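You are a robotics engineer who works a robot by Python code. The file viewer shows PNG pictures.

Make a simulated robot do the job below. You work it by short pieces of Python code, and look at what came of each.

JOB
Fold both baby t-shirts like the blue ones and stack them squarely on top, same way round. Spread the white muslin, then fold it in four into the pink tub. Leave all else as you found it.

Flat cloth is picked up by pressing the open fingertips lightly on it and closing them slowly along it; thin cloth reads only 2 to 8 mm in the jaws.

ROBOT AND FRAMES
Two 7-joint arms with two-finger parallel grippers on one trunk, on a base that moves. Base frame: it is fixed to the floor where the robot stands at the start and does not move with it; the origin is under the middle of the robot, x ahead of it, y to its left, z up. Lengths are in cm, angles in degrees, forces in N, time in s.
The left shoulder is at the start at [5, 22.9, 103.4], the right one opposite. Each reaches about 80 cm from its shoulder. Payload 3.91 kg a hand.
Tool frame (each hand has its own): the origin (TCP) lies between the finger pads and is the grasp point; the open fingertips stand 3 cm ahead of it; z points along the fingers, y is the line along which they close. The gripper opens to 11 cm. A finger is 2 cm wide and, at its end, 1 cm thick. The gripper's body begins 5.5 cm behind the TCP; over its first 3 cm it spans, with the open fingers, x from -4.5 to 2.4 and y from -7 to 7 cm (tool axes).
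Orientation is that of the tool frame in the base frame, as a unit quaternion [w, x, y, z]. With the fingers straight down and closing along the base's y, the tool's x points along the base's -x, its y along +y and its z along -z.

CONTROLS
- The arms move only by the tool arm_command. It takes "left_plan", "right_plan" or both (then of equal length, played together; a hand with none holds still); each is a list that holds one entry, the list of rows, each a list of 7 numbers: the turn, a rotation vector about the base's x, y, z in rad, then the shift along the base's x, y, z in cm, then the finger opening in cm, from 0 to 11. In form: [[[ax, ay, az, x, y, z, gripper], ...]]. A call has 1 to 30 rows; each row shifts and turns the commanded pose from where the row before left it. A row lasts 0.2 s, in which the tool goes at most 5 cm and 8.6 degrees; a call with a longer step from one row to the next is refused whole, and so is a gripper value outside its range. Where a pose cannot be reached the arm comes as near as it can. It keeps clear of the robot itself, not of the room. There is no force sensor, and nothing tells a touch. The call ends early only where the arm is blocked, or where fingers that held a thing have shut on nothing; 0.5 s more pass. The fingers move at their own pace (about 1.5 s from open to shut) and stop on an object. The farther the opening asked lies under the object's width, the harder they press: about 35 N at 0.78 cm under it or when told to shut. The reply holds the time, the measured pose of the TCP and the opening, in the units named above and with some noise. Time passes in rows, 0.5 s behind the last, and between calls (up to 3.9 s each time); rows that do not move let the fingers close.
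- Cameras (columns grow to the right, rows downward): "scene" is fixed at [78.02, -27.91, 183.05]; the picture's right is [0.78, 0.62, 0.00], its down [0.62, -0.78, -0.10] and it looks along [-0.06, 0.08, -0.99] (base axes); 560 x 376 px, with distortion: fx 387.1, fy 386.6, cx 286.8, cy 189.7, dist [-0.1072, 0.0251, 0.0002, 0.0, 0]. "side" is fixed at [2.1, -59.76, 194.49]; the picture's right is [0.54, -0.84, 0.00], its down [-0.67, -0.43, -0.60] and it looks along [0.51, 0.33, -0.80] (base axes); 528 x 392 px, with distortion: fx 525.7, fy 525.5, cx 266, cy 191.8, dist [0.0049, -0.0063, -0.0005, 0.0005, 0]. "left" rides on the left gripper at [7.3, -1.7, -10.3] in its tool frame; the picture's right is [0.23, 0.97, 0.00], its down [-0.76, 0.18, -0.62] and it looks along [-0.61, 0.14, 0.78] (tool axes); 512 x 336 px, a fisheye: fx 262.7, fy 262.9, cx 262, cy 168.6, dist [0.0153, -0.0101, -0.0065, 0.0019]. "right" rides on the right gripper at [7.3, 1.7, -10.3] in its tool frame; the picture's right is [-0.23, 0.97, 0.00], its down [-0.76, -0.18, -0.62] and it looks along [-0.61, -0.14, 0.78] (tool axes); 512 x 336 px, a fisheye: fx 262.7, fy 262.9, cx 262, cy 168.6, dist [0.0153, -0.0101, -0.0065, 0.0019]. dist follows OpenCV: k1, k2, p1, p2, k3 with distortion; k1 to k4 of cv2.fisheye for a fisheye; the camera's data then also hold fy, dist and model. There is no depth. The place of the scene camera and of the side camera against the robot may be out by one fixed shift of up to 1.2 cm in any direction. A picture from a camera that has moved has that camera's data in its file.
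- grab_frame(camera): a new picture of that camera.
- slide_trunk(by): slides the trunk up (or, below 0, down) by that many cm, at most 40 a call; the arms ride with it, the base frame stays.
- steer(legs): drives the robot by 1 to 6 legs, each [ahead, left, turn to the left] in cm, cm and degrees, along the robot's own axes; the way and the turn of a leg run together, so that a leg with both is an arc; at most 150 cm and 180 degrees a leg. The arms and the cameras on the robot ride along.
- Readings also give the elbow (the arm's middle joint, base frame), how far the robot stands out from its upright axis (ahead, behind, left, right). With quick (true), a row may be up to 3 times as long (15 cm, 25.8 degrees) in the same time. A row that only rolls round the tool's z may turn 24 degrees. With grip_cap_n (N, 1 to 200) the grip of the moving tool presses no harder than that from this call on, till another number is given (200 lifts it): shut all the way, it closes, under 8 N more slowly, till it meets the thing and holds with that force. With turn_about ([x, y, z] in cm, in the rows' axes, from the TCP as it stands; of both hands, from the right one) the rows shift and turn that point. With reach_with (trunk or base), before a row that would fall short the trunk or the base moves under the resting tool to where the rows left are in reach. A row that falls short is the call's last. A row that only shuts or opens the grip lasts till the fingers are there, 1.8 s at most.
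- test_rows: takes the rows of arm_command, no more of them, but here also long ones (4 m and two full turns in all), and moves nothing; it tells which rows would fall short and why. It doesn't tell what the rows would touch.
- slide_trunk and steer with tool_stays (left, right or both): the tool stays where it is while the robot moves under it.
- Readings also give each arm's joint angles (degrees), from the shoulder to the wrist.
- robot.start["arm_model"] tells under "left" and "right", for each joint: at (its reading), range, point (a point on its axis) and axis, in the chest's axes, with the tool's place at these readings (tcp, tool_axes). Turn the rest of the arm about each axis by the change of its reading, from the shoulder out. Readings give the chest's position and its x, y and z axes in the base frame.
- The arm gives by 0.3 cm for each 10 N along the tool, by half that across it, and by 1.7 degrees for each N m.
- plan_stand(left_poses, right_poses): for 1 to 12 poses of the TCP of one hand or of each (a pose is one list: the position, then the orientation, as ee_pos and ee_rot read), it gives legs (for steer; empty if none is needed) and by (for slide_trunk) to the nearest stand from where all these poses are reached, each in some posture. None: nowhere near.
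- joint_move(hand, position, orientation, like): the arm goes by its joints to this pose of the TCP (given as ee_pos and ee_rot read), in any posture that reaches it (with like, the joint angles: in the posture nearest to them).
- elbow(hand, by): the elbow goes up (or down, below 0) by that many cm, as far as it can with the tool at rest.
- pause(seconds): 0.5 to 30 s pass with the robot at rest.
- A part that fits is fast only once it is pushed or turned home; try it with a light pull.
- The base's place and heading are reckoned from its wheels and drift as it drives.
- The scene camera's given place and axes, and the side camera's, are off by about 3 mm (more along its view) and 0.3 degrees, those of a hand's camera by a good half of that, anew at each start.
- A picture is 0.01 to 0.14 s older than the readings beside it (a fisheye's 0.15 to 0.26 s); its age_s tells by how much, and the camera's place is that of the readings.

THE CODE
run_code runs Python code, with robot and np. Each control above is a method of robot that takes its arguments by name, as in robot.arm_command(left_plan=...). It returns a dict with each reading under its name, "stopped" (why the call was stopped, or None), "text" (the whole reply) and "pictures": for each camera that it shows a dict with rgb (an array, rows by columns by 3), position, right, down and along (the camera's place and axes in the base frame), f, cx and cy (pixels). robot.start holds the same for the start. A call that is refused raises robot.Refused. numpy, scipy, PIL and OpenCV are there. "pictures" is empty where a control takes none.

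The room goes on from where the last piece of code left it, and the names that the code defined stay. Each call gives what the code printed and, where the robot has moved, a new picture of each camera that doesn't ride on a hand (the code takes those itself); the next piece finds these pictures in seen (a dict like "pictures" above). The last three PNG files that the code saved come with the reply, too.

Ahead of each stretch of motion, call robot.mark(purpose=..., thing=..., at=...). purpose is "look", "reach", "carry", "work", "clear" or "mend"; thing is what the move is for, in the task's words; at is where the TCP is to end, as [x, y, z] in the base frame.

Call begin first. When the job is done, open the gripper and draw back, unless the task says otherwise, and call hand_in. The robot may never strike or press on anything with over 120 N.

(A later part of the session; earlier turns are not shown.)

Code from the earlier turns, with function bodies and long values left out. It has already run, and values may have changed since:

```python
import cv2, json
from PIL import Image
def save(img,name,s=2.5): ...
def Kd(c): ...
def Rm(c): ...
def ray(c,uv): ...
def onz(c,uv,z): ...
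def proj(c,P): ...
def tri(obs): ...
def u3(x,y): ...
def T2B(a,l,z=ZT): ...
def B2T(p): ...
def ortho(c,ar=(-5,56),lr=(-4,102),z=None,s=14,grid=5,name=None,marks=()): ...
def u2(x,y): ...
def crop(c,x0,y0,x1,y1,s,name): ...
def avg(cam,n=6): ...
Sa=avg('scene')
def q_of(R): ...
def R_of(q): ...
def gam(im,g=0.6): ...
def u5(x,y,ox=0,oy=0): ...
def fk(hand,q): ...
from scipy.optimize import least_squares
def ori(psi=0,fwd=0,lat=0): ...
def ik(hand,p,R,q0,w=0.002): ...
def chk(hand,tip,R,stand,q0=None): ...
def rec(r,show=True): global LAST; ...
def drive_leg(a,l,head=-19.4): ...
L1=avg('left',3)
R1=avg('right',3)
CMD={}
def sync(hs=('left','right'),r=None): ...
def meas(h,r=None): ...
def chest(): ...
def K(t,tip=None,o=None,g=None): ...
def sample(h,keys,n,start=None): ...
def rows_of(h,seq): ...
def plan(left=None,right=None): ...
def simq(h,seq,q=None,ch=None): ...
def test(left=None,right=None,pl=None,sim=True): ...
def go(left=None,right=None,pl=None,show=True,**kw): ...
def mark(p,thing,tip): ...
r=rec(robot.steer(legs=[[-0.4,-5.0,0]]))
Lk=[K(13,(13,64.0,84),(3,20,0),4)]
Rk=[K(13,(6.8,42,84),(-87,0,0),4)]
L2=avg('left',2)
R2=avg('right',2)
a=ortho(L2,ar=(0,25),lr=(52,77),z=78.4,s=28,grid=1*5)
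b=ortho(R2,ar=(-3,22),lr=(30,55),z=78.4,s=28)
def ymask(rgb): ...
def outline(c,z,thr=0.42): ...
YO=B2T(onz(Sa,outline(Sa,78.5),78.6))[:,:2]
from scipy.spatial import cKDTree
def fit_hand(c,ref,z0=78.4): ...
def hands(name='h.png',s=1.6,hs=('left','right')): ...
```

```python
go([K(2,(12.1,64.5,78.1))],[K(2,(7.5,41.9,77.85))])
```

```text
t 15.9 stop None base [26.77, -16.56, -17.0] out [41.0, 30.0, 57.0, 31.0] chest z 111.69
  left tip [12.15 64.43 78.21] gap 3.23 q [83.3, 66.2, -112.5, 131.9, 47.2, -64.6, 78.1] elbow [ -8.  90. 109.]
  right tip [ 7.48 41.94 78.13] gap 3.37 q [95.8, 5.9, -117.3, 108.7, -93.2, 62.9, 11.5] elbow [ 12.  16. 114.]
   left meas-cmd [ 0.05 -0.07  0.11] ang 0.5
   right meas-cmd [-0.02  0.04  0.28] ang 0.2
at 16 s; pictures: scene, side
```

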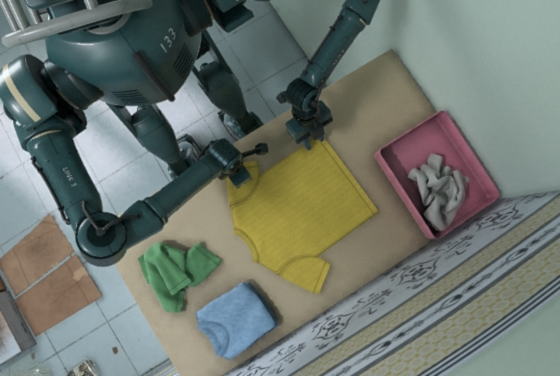

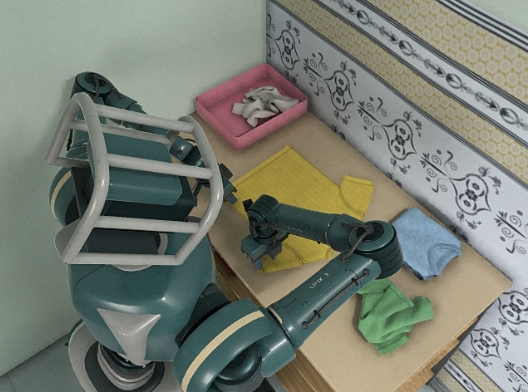

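```python
def lin(h,n,dtip,g1,hold=2):
    "n linear rows (closing while shifting), then hold"
    c=CMD[h]; return [dict(tip=c['tip']+np.array(dtip,float)*min(1,i/n),R=c['R'],g=c['g']+(g1-c['g'])*min(1,i/n)) for i in range(1,n+hold+1)]
mark('work','yellow t-shirt (fold the near side in)',(21,63,80))
go(pl={'left':lin('left',7,(0.05,-1.0,-0.05),0),'right':lin('right',7,(1.4,0.07,0.08),0)})
P=hands()
```

```text
t 17.7 stop None base [26.77, -16.56, -17.0] out [41.0, 30.0, 56.0, 31.0] chest z 111.69
  left tip [12.12 63.41 78.17] gap 0.29 q [82.7, 64.2, -111.9, 132.1, 46.9, -65.9, 80.4] elbow [ -7.  89. 109.]
  right tip [ 8.86 42.01 78.12] gap 0.47 q [95.5, 6.6, -117.0, 106.4, -92.2, 62.9, 8.2] elbow [ 12.  15. 114.]
   left meas-cmd [-0.03 -0.09  0.12] ang 0.3
   right meas-cmd [-0.04  0.04  0.19] ang 0.4
at 18 s; pictures: scene, side, h.png
```

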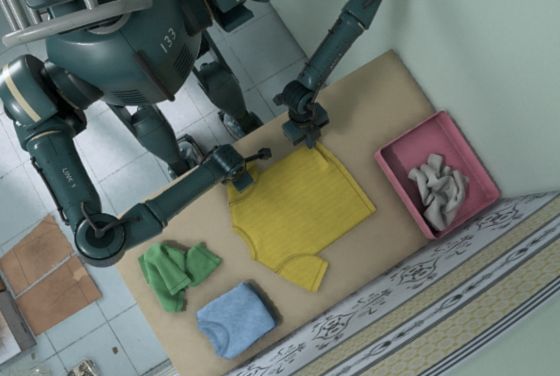

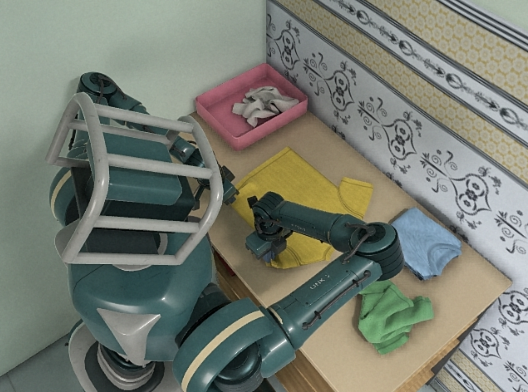

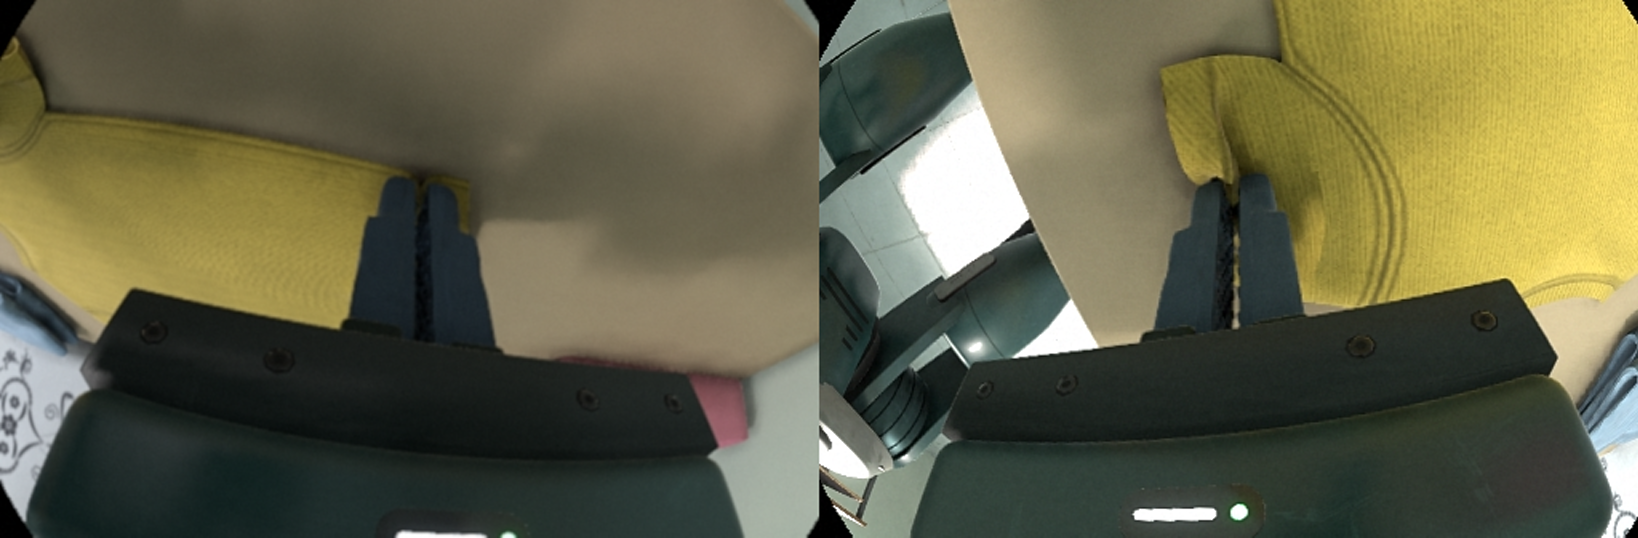

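```python
Lk=[K(4,(13.6,63.2,81.2),(3,5,0)),K(8,(17.3,63.2,82.6),(3,-15,0)),K(13,(21.2,63.5,80.2),(3,-38,0))]
Rk=[K(4,(12.3,42.2,83.0)),K(8,(19.0,42.5,85.6)),K(13,(26.6,42.9,80.3),(-87,-5,0))]
test(Lk,Rk)
go(Lk,Rk)
def look(ar=(-3,54),lr=(-2,100),s=14,z=78.6,side=False,n=3):
    global SC,SD
    SC=avg('scene',n); ortho(SC,ar,lr,z=z,s=s,name='o1.png')
    if side: SD=avg('side',n); ortho(SD,ar,lr,z=z,s=s,name='o2.png')
P=hands(); look((0,52),(22,78),s=20)
```

```text
left rows 13 max step 1.35 max turn 5.0
  ik err 0.0 end q [  81.   23. -104.   48.  110. -107.   26.] elbow l range 73 89 end elbow [  8.  73. 107.]
right rows 13 max step 2.38 max turn 1.0
  ik err 0.0 end q [  89.   -0. -109.   58.  -76.   76.  -35.] elbow l range 14 19 end elbow [ 12.  19. 111.]
every row is in reach
t 20.8 stop None base [26.77, -16.56, -17.0] out [66.0, 30.0, 40.0, 30.0] chest z 111.76
  left tip [21.16 63.46 80.25] gap 0.28 q [81.5, 22.5, -104.8, 48.0, 111.1, -106.7, 25.6] elbow [  8.  73. 107.]
  right tip [26.54 42.84 80.31] gap 0.46 q [88.9, 0.0, -108.9, 58.4, -76.5, 75.9, -34.7] elbow [ 12.  19. 110.]
   left meas-cmd [-0.04 -0.04  0.05] ang 0.4
   right meas-cmd [-0.06 -0.06  0.01] ang 0.3
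at 21 s; pictures: scene, side, h.png, o1.png
```

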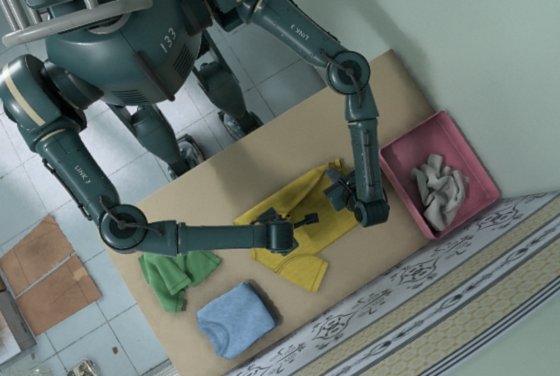

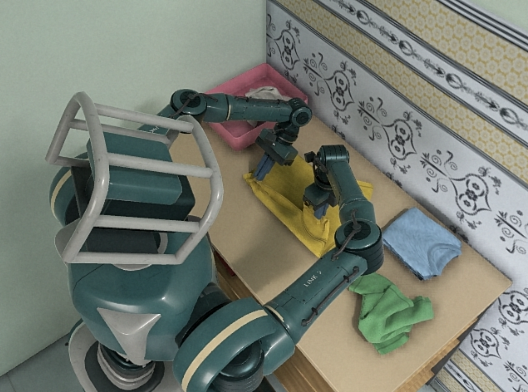

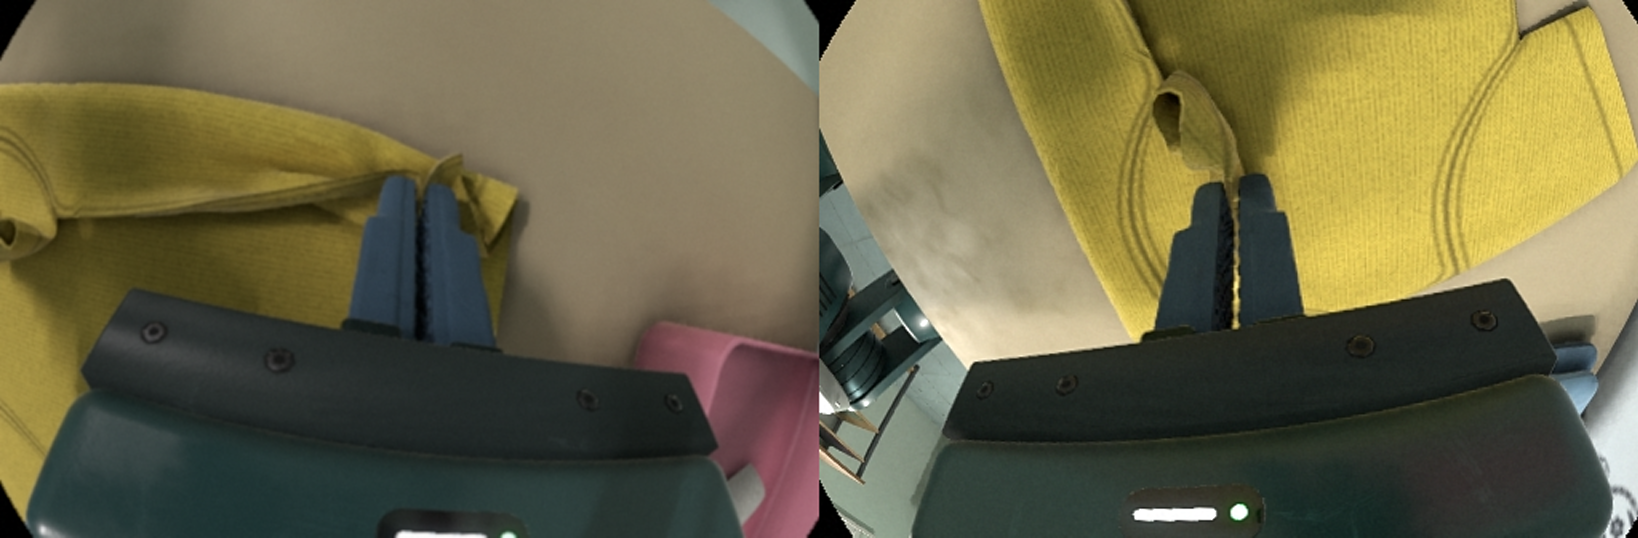

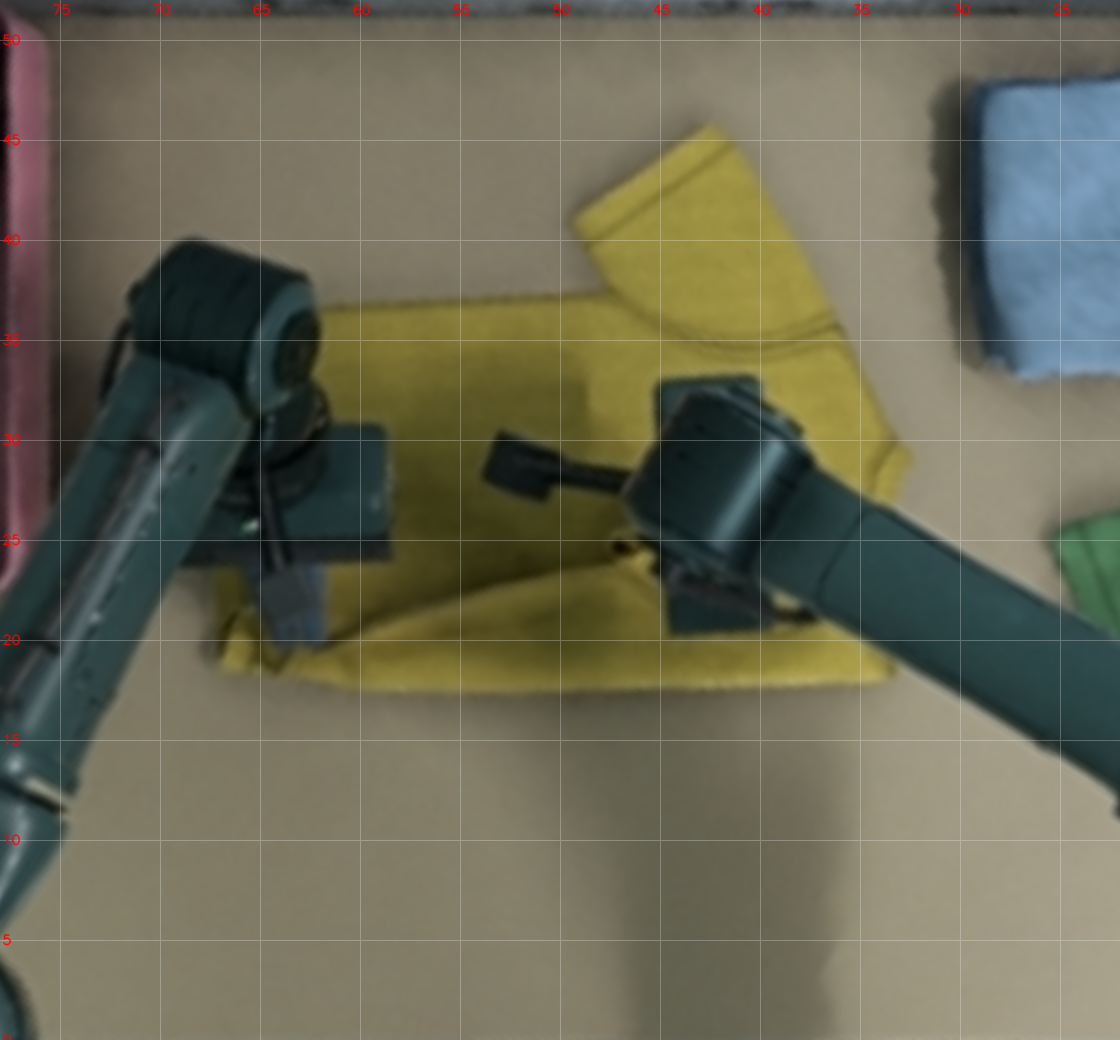

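```python
Lc=avg('left',4); Rc_=avg('right',4)
c=dict(Lc); c['rgb']=gam(Lc['rgb'],.7); crop(c,120,30,360,200,6,'c1.png'); crop(Rc_,130,0,370,200,5,'c2.png')
SD=avg('side',4); crop(SD,230,140,380,280,8,'c3.png');
```

```text
at 21 s; pictures: c1.png, c2.png, c3.png
```

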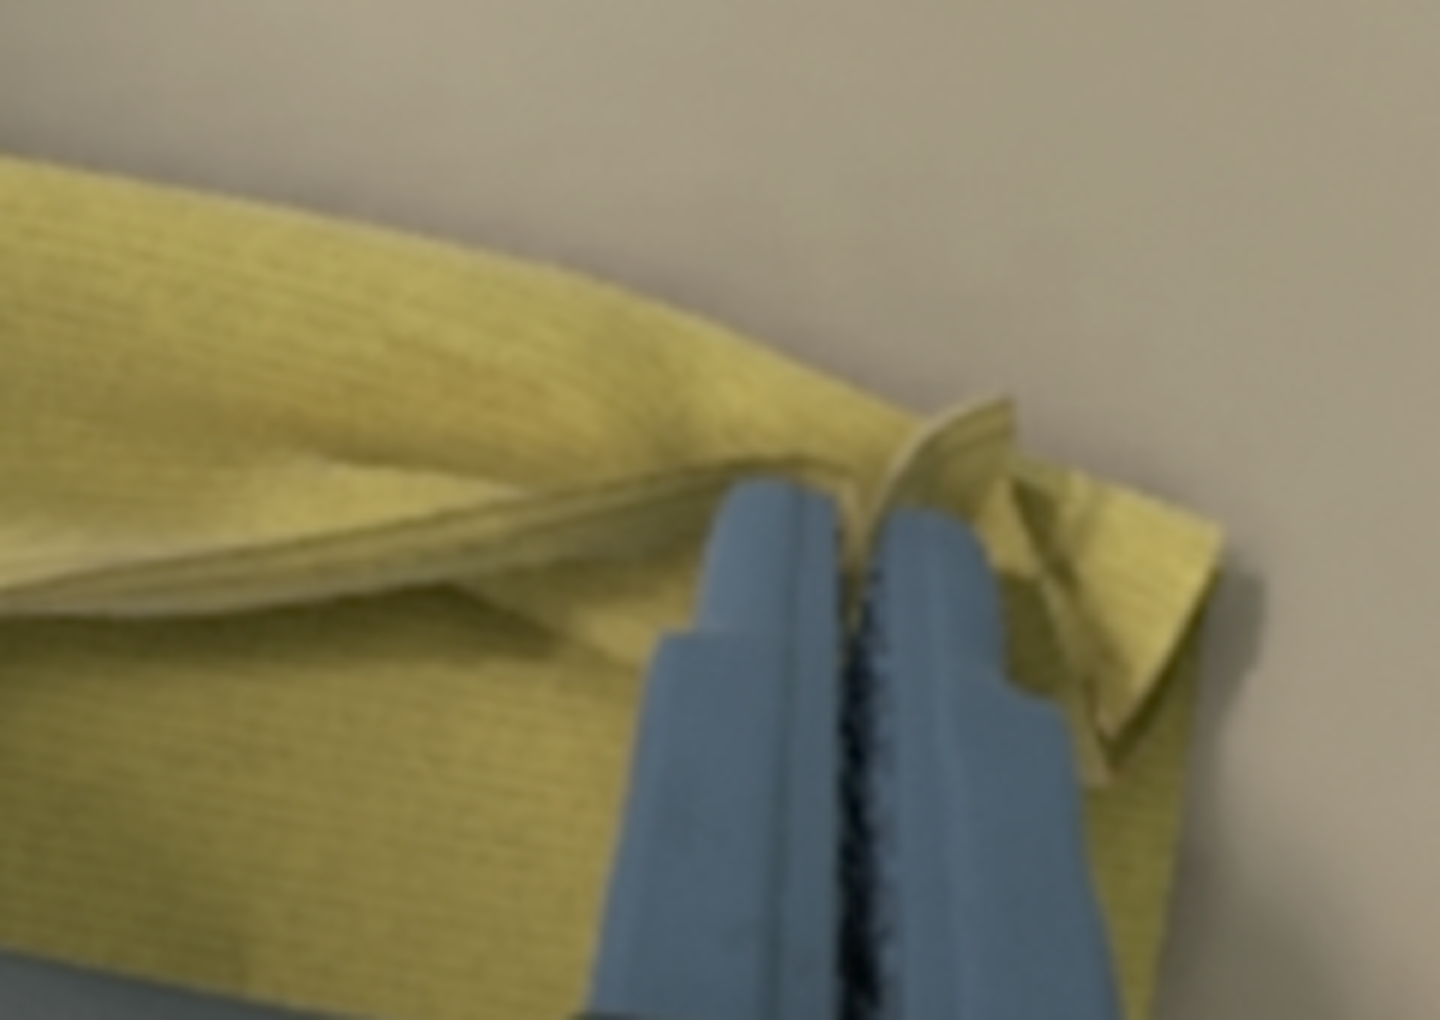

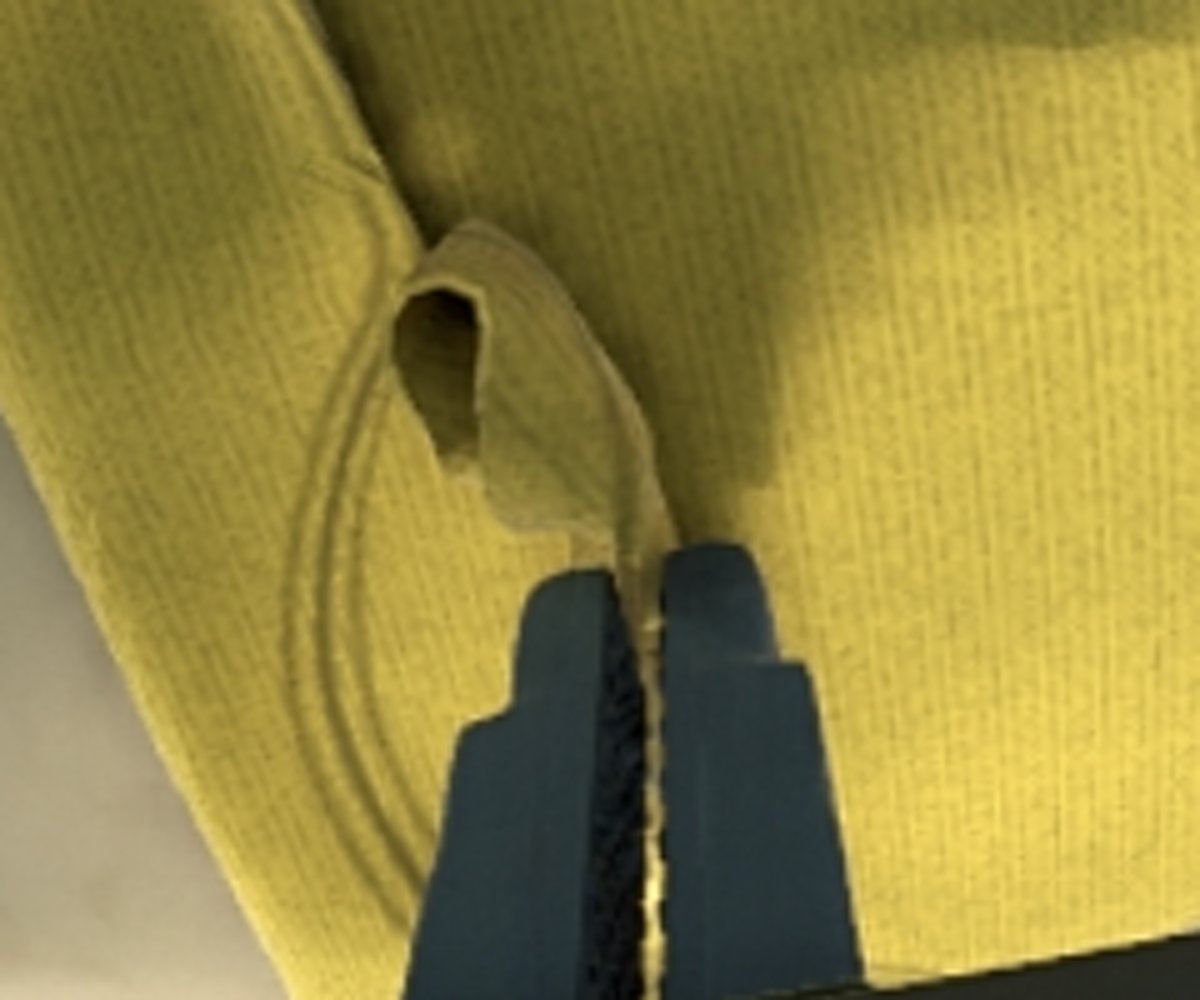

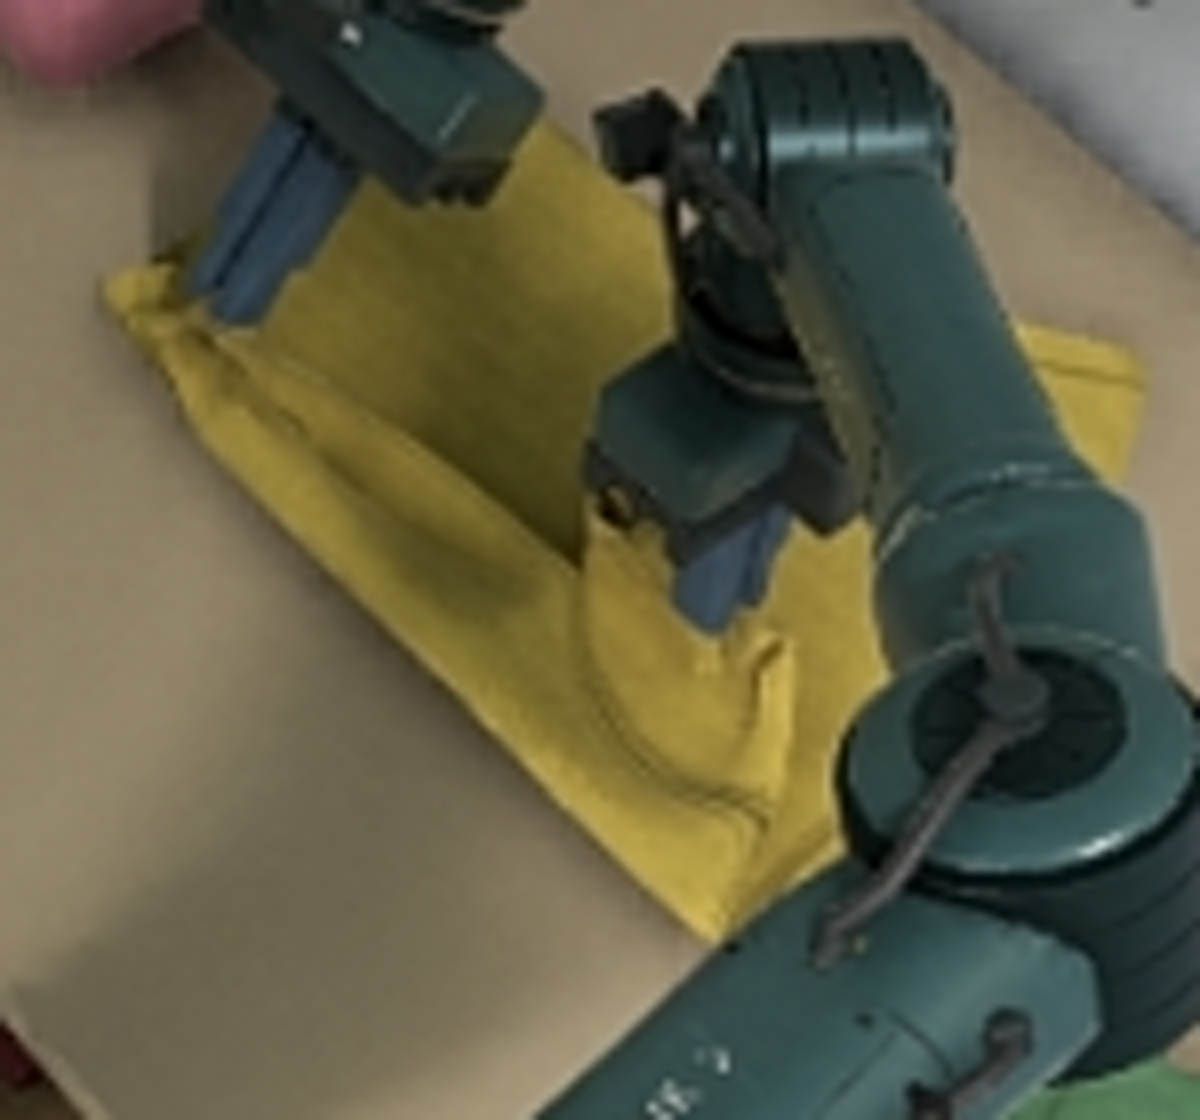

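```python
mark('work','yellow t-shirt (fold the near side in)',(21.5,63.8,81.3))
Lk=[K(4,(18.6,63.7,83.3),(3,-44,0)),K(8,(21.5,63.9,81.4))]
Rk=[K(4,(21.8,42.7,84.2)),K(8,(25.4,42.8,80.3))]
test(Lk,Rk); go(Lk,Rk)
P=hands(); look((0,52),(22,78),s=16); crop(avg('side',3),230,140,380,280,6,'c3.png');
```

```text
left rows 8 max step 1.64 max turn 1.5
  ik err 0.0 end q [  81.   16. -107.   35.  113. -114.   19.] elbow l range 70 75 end elbow [  9.  70. 106.]
right rows 8 max step 2.64 max turn 0.0
  ik err 0.0 end q [  89.    1. -109.   62.  -77.   75.  -32.] elbow l range 16 18 end elbow [ 12.  18. 111.]
every row is in reach
t 22.9 stop None base [26.77, -16.56, -17.0] out [68.0, 30.0, 37.0, 30.0] chest z 111.47
  left tip [21.5  63.85 81.46] gap 0.28 q [81.3, 16.9, -107.1, 36.1, 113.5, -114.0, 19.6] elbow [  9.  70. 106.]
  right tip [25.41 42.73 80.29] gap 0.45 q [90.5, 1.2, -110.4, 62.7, -75.4, 74.7, -32.1] elbow [ 12.  18. 111.]
   left meas-cmd [-0.   -0.05  0.06] ang 0.3
   right meas-cmd [ 0.01 -0.07 -0.01] ang 0.2
at 23 s; pictures: scene, side, h.png, o1.png, c3.png
```

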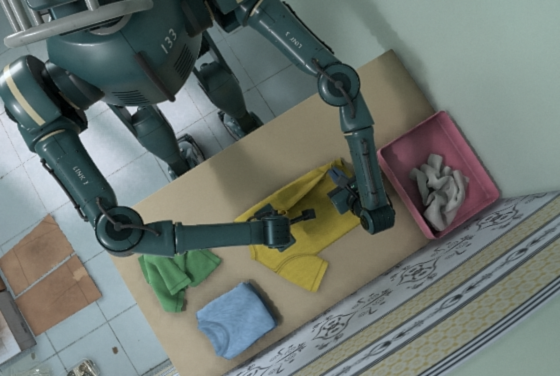

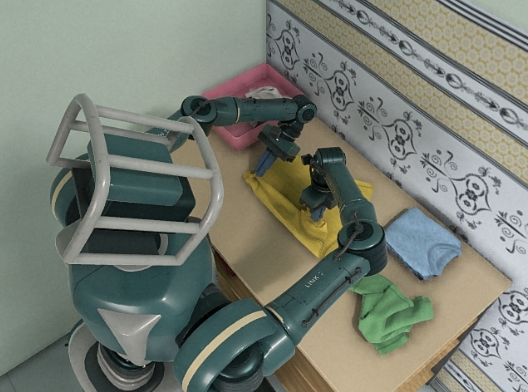

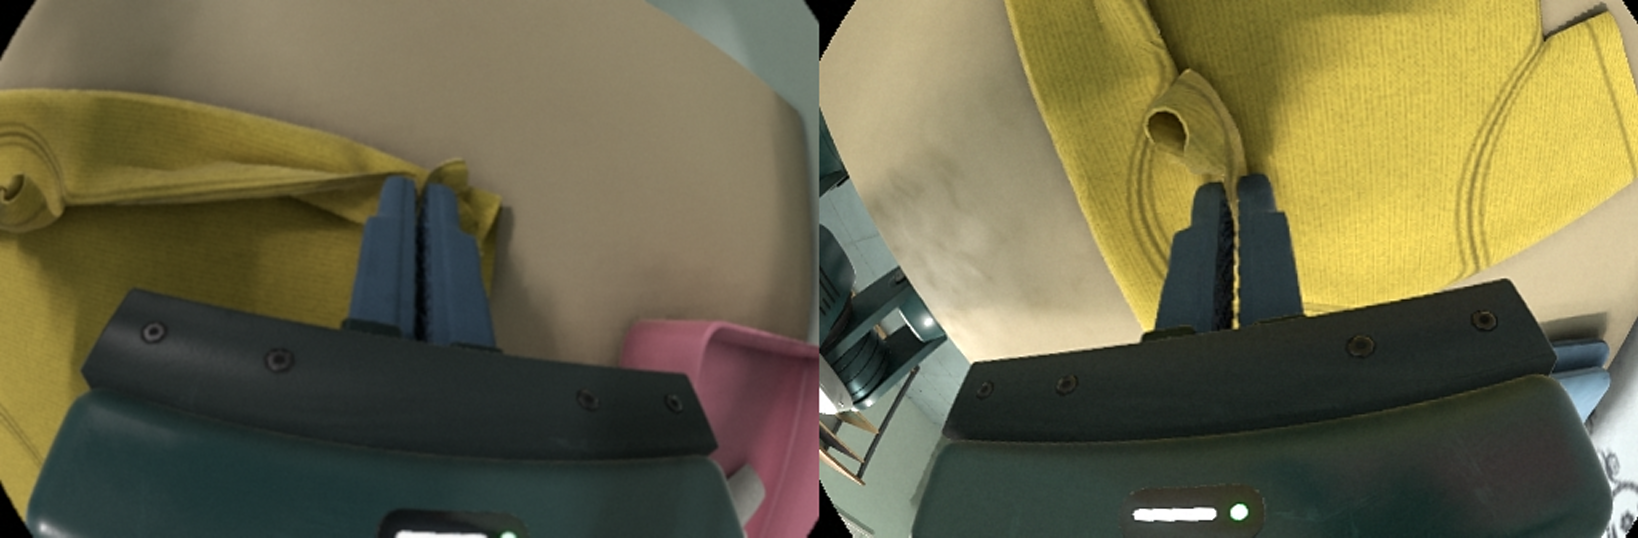

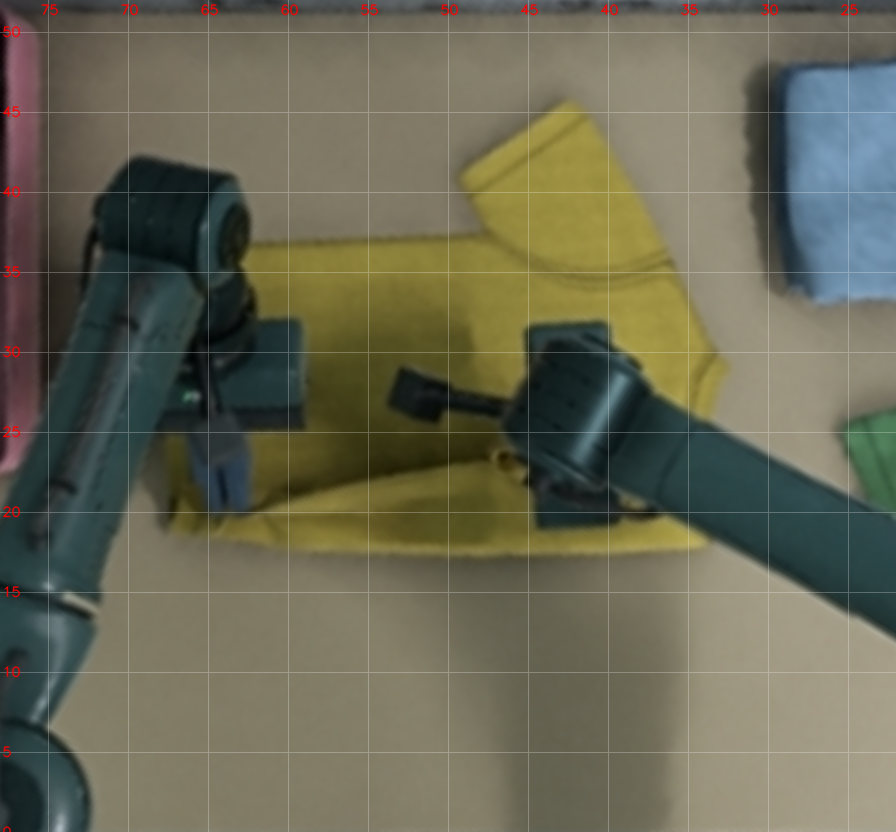

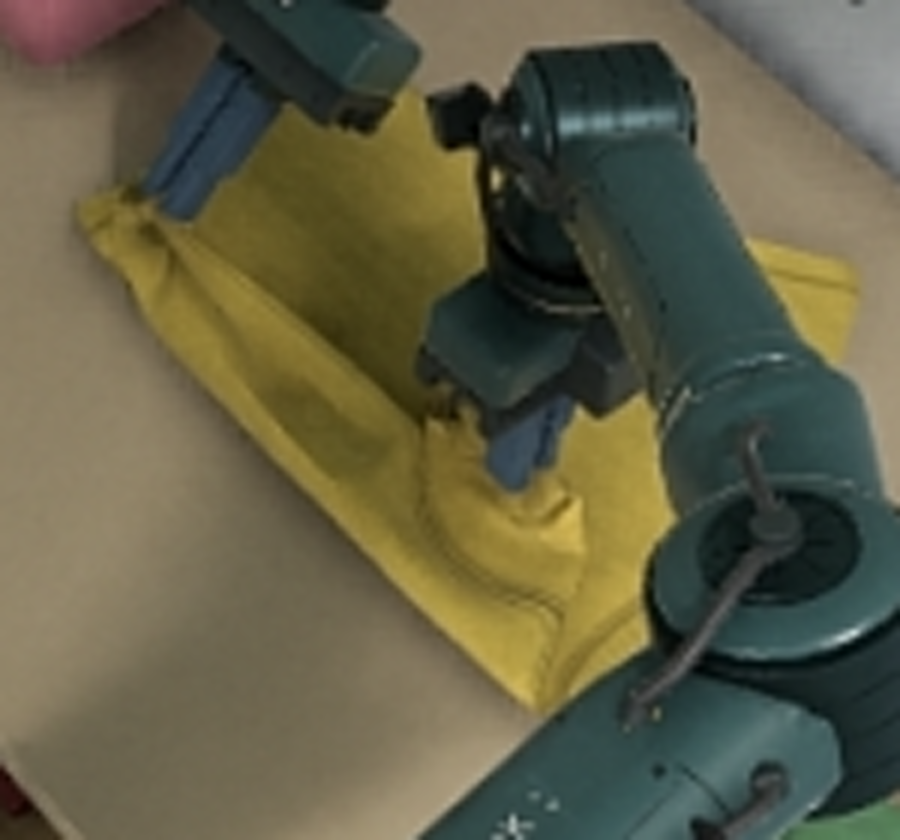

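```python
mark('clear','yellow t-shirt',(30,63,87))
Lk=[K(4,(22.2,63.9,81.0),None,3.5),K(7,(25,63.9,83),(3,-30,0)),K(12,(28,64,89),(-20,0,0))]
Rk=[K(4,(26.4,42.8,79.7),(-87,0,0),3.0),K(7,(30.5,43,79.9)),K(12,(35,42.5,89),(-115,15,0))]
test(Lk,Rk); go(Lk,Rk)
P=hands(); look((0,52),(22,78),s=16); crop(avg('side',3),230,140,380,280,6,'c3.png');
```

```text
left rows 12 max step 1.5 max turn 7.5
  ik err 0.0 end q [ 100.   39. -107.   82.   99.  -81.   18.] elbow l range 68 81 end elbow [  3.  81. 115.]
right rows 12 max step 2.81 max turn 6.3
  ik err 0.0 end q [ 100.    0. -112.   59.  -83.   69.   -4.] elbow l range 18 21 end elbow [ 12.  19. 116.]
every row is in reach
t 26.0 stop None base [26.77, -16.56, -17.0] out [64.0, 30.0, 48.0, 30.0] chest z 111.21
  left tip [28.05 63.93 89.05] gap 3.46 q [98.0, 39.8, -102.7, 81.8, 97.1, -83.3, 18.4] elbow [  3.  81. 114.]
  right tip [34.99 42.45 89.02] gap 3.05 q [100.5, 0.3, -111.6, 59.3, -83.0, 69.9, -3.6] elbow [ 12.  19. 116.]
   left meas-cmd [ 0.05 -0.07  0.05] ang 0.2
   right meas-cmd [-0.01 -0.05  0.02] ang 0.3
at 26 s; pictures: scene, side, h.png, o1.png, c3.png
```

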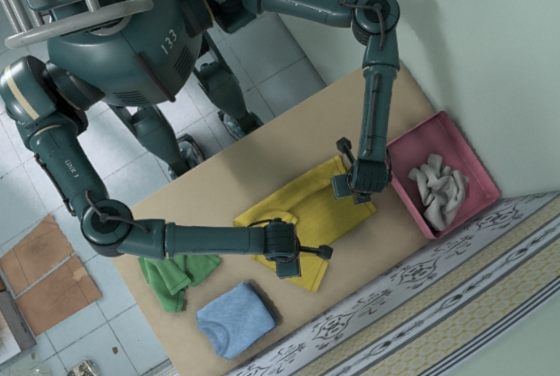

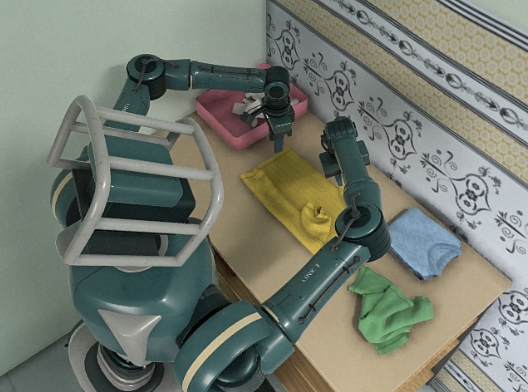

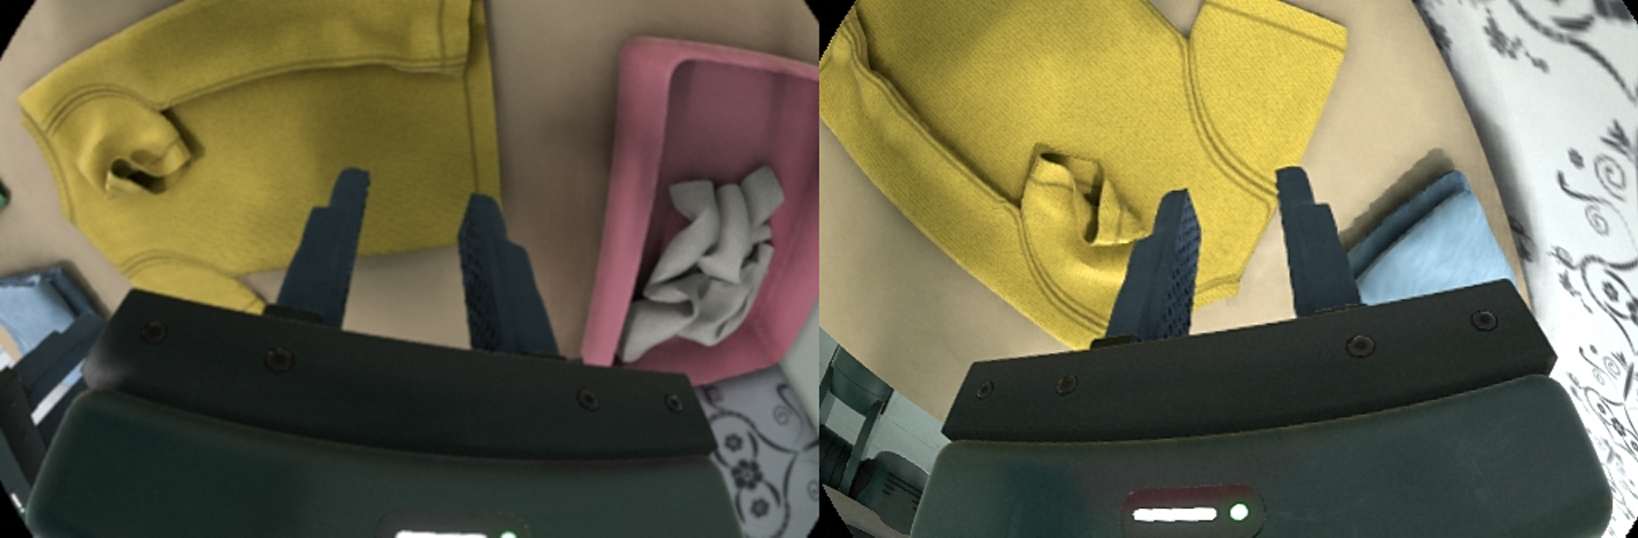

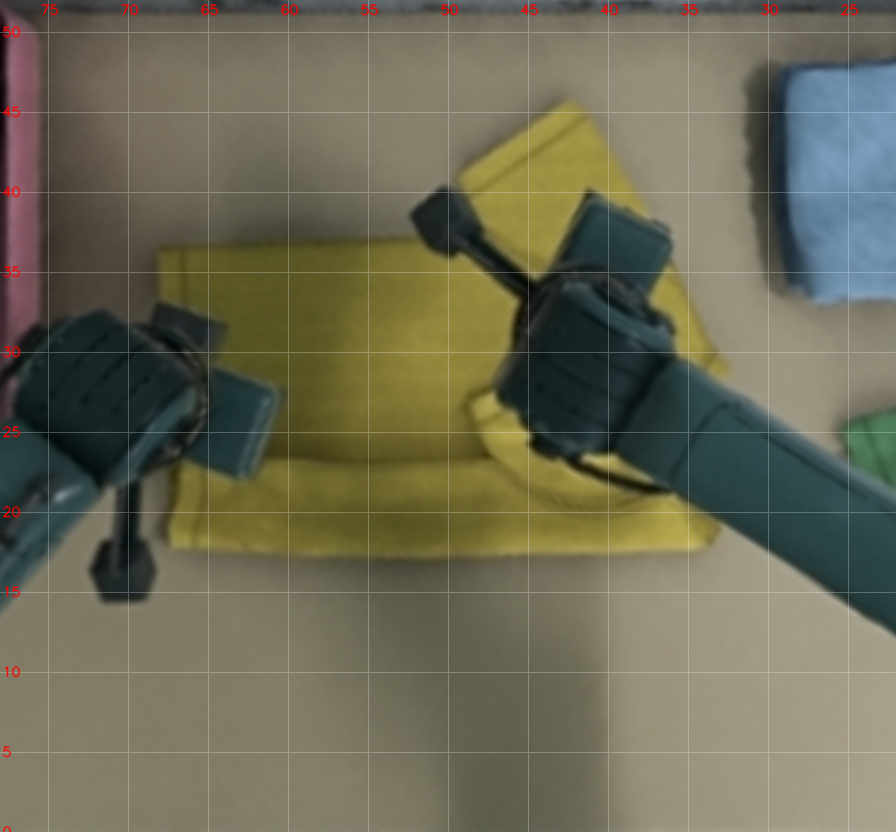

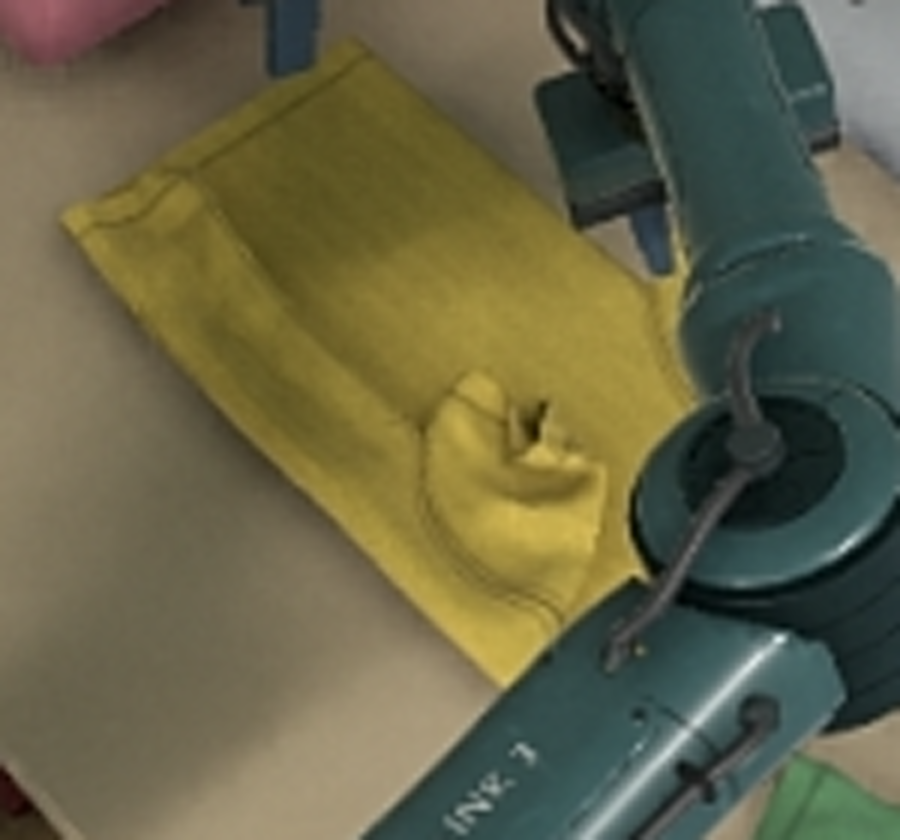

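```python
Lc=avg('left',4); Rc_=avg('right',4); SD=avg('side',6)
a=ortho(Lc,(15,35),(32,52),z=79.2,s=36); b=ortho(Rc_,(15,35),(32,52),z=79.2,s=36); Image.fromarray(np.hstack([a,b])).save('o1.png')
a=crop(Lc,40,40,160,150,7,'c1.png'); b=crop(Rc_,110,70,230,180,7,'c2.png'); Image.fromarray(np.hstack([a,b])).save('c1.png'); 
import os; os.remove('c2.png')
```

```text
at 26 s; pictures: o1.png, c1.png
```

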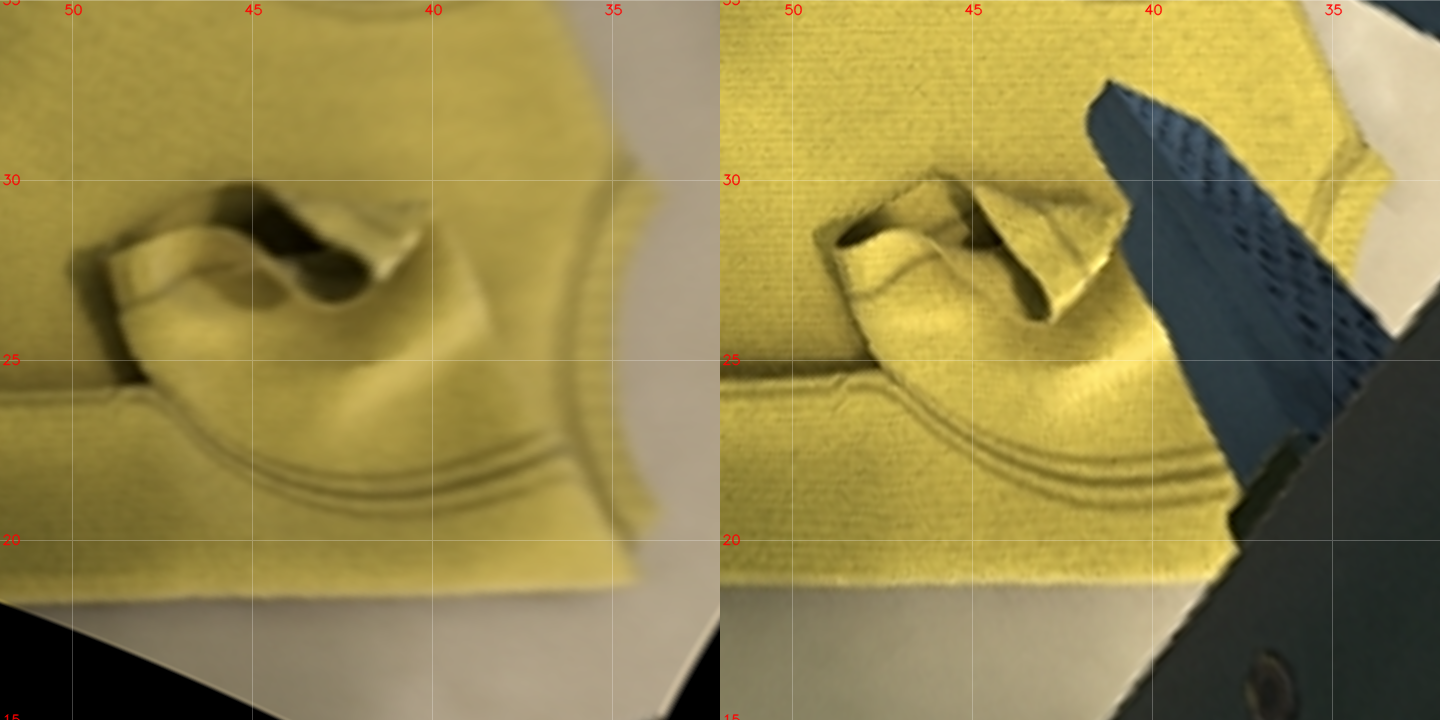

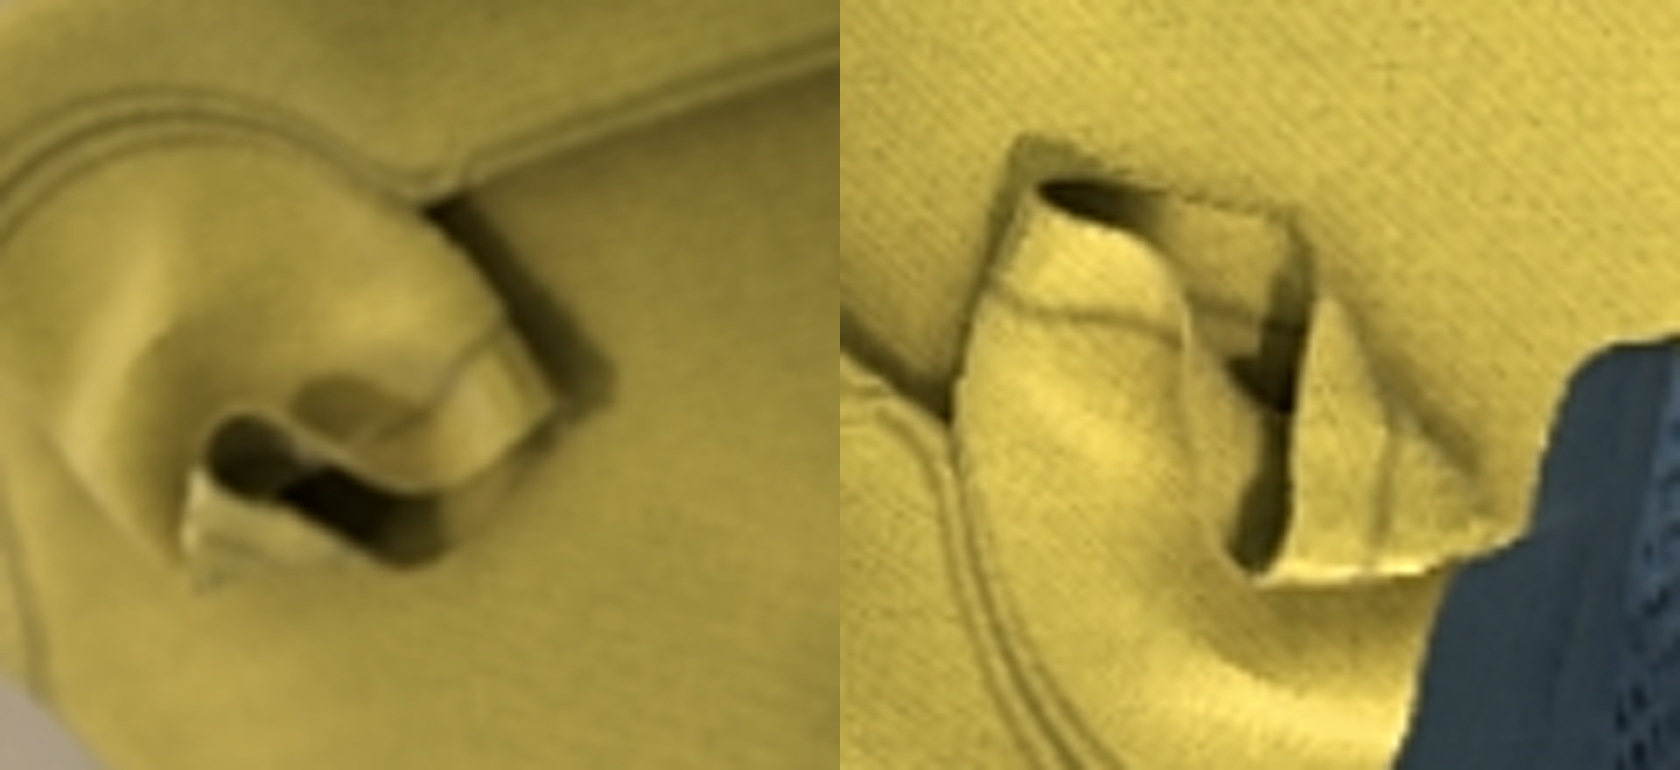

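```python
mark('work','yellow t-shirt (smooth the cuff)',(33.5,42,78.9))
Rk=[K(5,(24.5,42.4,83),(-120,0,0),0),K(8,(23.6,42.4,78.95)),K(14,(33.2,41.9,78.85),(-120,5,0))]
Lk=[K(14,(35.2,65.3,82.5),(-88,0,0),2.6)]
test(Lk,Rk); go(Lk,Rk)
mark('reach','yellow t-shirt (far sleeve and hem corner)',(44.7,44.3,78.5))
Rk=[K(3,(36,42.3,82.5),(-135,13,4),1.5),K(8,(43.7,44.0,82.5),(-156,25.5,12),3.0)]
test(None,Rk); go(None,Rk)
P=hands()
a=ortho(P['left'],(24,44),(56,76),z=78.15,s=36); b=ortho(P['right'],(32,52),(34,54),z=78.15,s=36); Image.fromarray(np.hstack([a,b])).save('o1.png')
crop(avg('side',3),230,140,380,280,6,'c3.png');
```

```text
left rows 14 max step 0.87 max turn 4.9
  ik err 0.0 end q [  88.   27. -101.   53.   96.  -79.  -65.] elbow l range 75 81 end elbow [  7.  75. 110.]
right rows 14 max step 3.12 max turn 3.2
  ik err 0.0 end q [  88.   -3. -113.   48.  -79.   69.   -7.] elbow l range 16 21 end elbow [ 12.  21. 110.]
every row is in reach
t 29.5 stop None base [26.77, -16.56, -17.0] out [67.0, 30.0, 42.0, 30.0] chest z 111.6
  left tip [35.2  65.24 82.52] gap 2.57 q [87.4, 26.8, -100.5, 52.7, 95.1, -79.3, -64.8] elbow [  7.  75. 110.]
  right tip [33.14 41.81 78.81] gap 0.0 q [87.8, -3.3, -113.1, 47.5, -79.9, 68.8, -7.2] elbow [ 12.  21. 110.]
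   left meas-cmd [ 0.   -0.06  0.02] ang 0.1
   right meas-cmd [-0.06 -0.09 -0.04] ang 0.2
right rows 8 max step 1.8 max turn 5.9
  ik err 0.0 end q [  87.   -5. -112.   37.  -85.   49.   24.] elbow l range 19 22 end elbow [ 12.  22. 109.]
every row is in reach
t 31.6 stop None base [26.77, -16.56, -17.0] out [71.0, 30.0, 42.0, 30.0] chest z 111.61
  left tip [35.2  65.24 82.55] gap 2.57 q [87.4, 26.8, -100.5, 52.7, 95.1, -79.3, -64.7] elbow [  7.  75. 110.]
  right tip [43.6  43.91 82.47] gap 3.02 q [87.1, -4.5, -111.6, 37.7, -86.4, 49.3, 25.0] elbow [ 12.  21. 109.]
   right meas-cmd [-0.1  -0.09 -0.03] ang 0.2
at 32 s; pictures: scene, side, h.png, o1.png, c3.png
```

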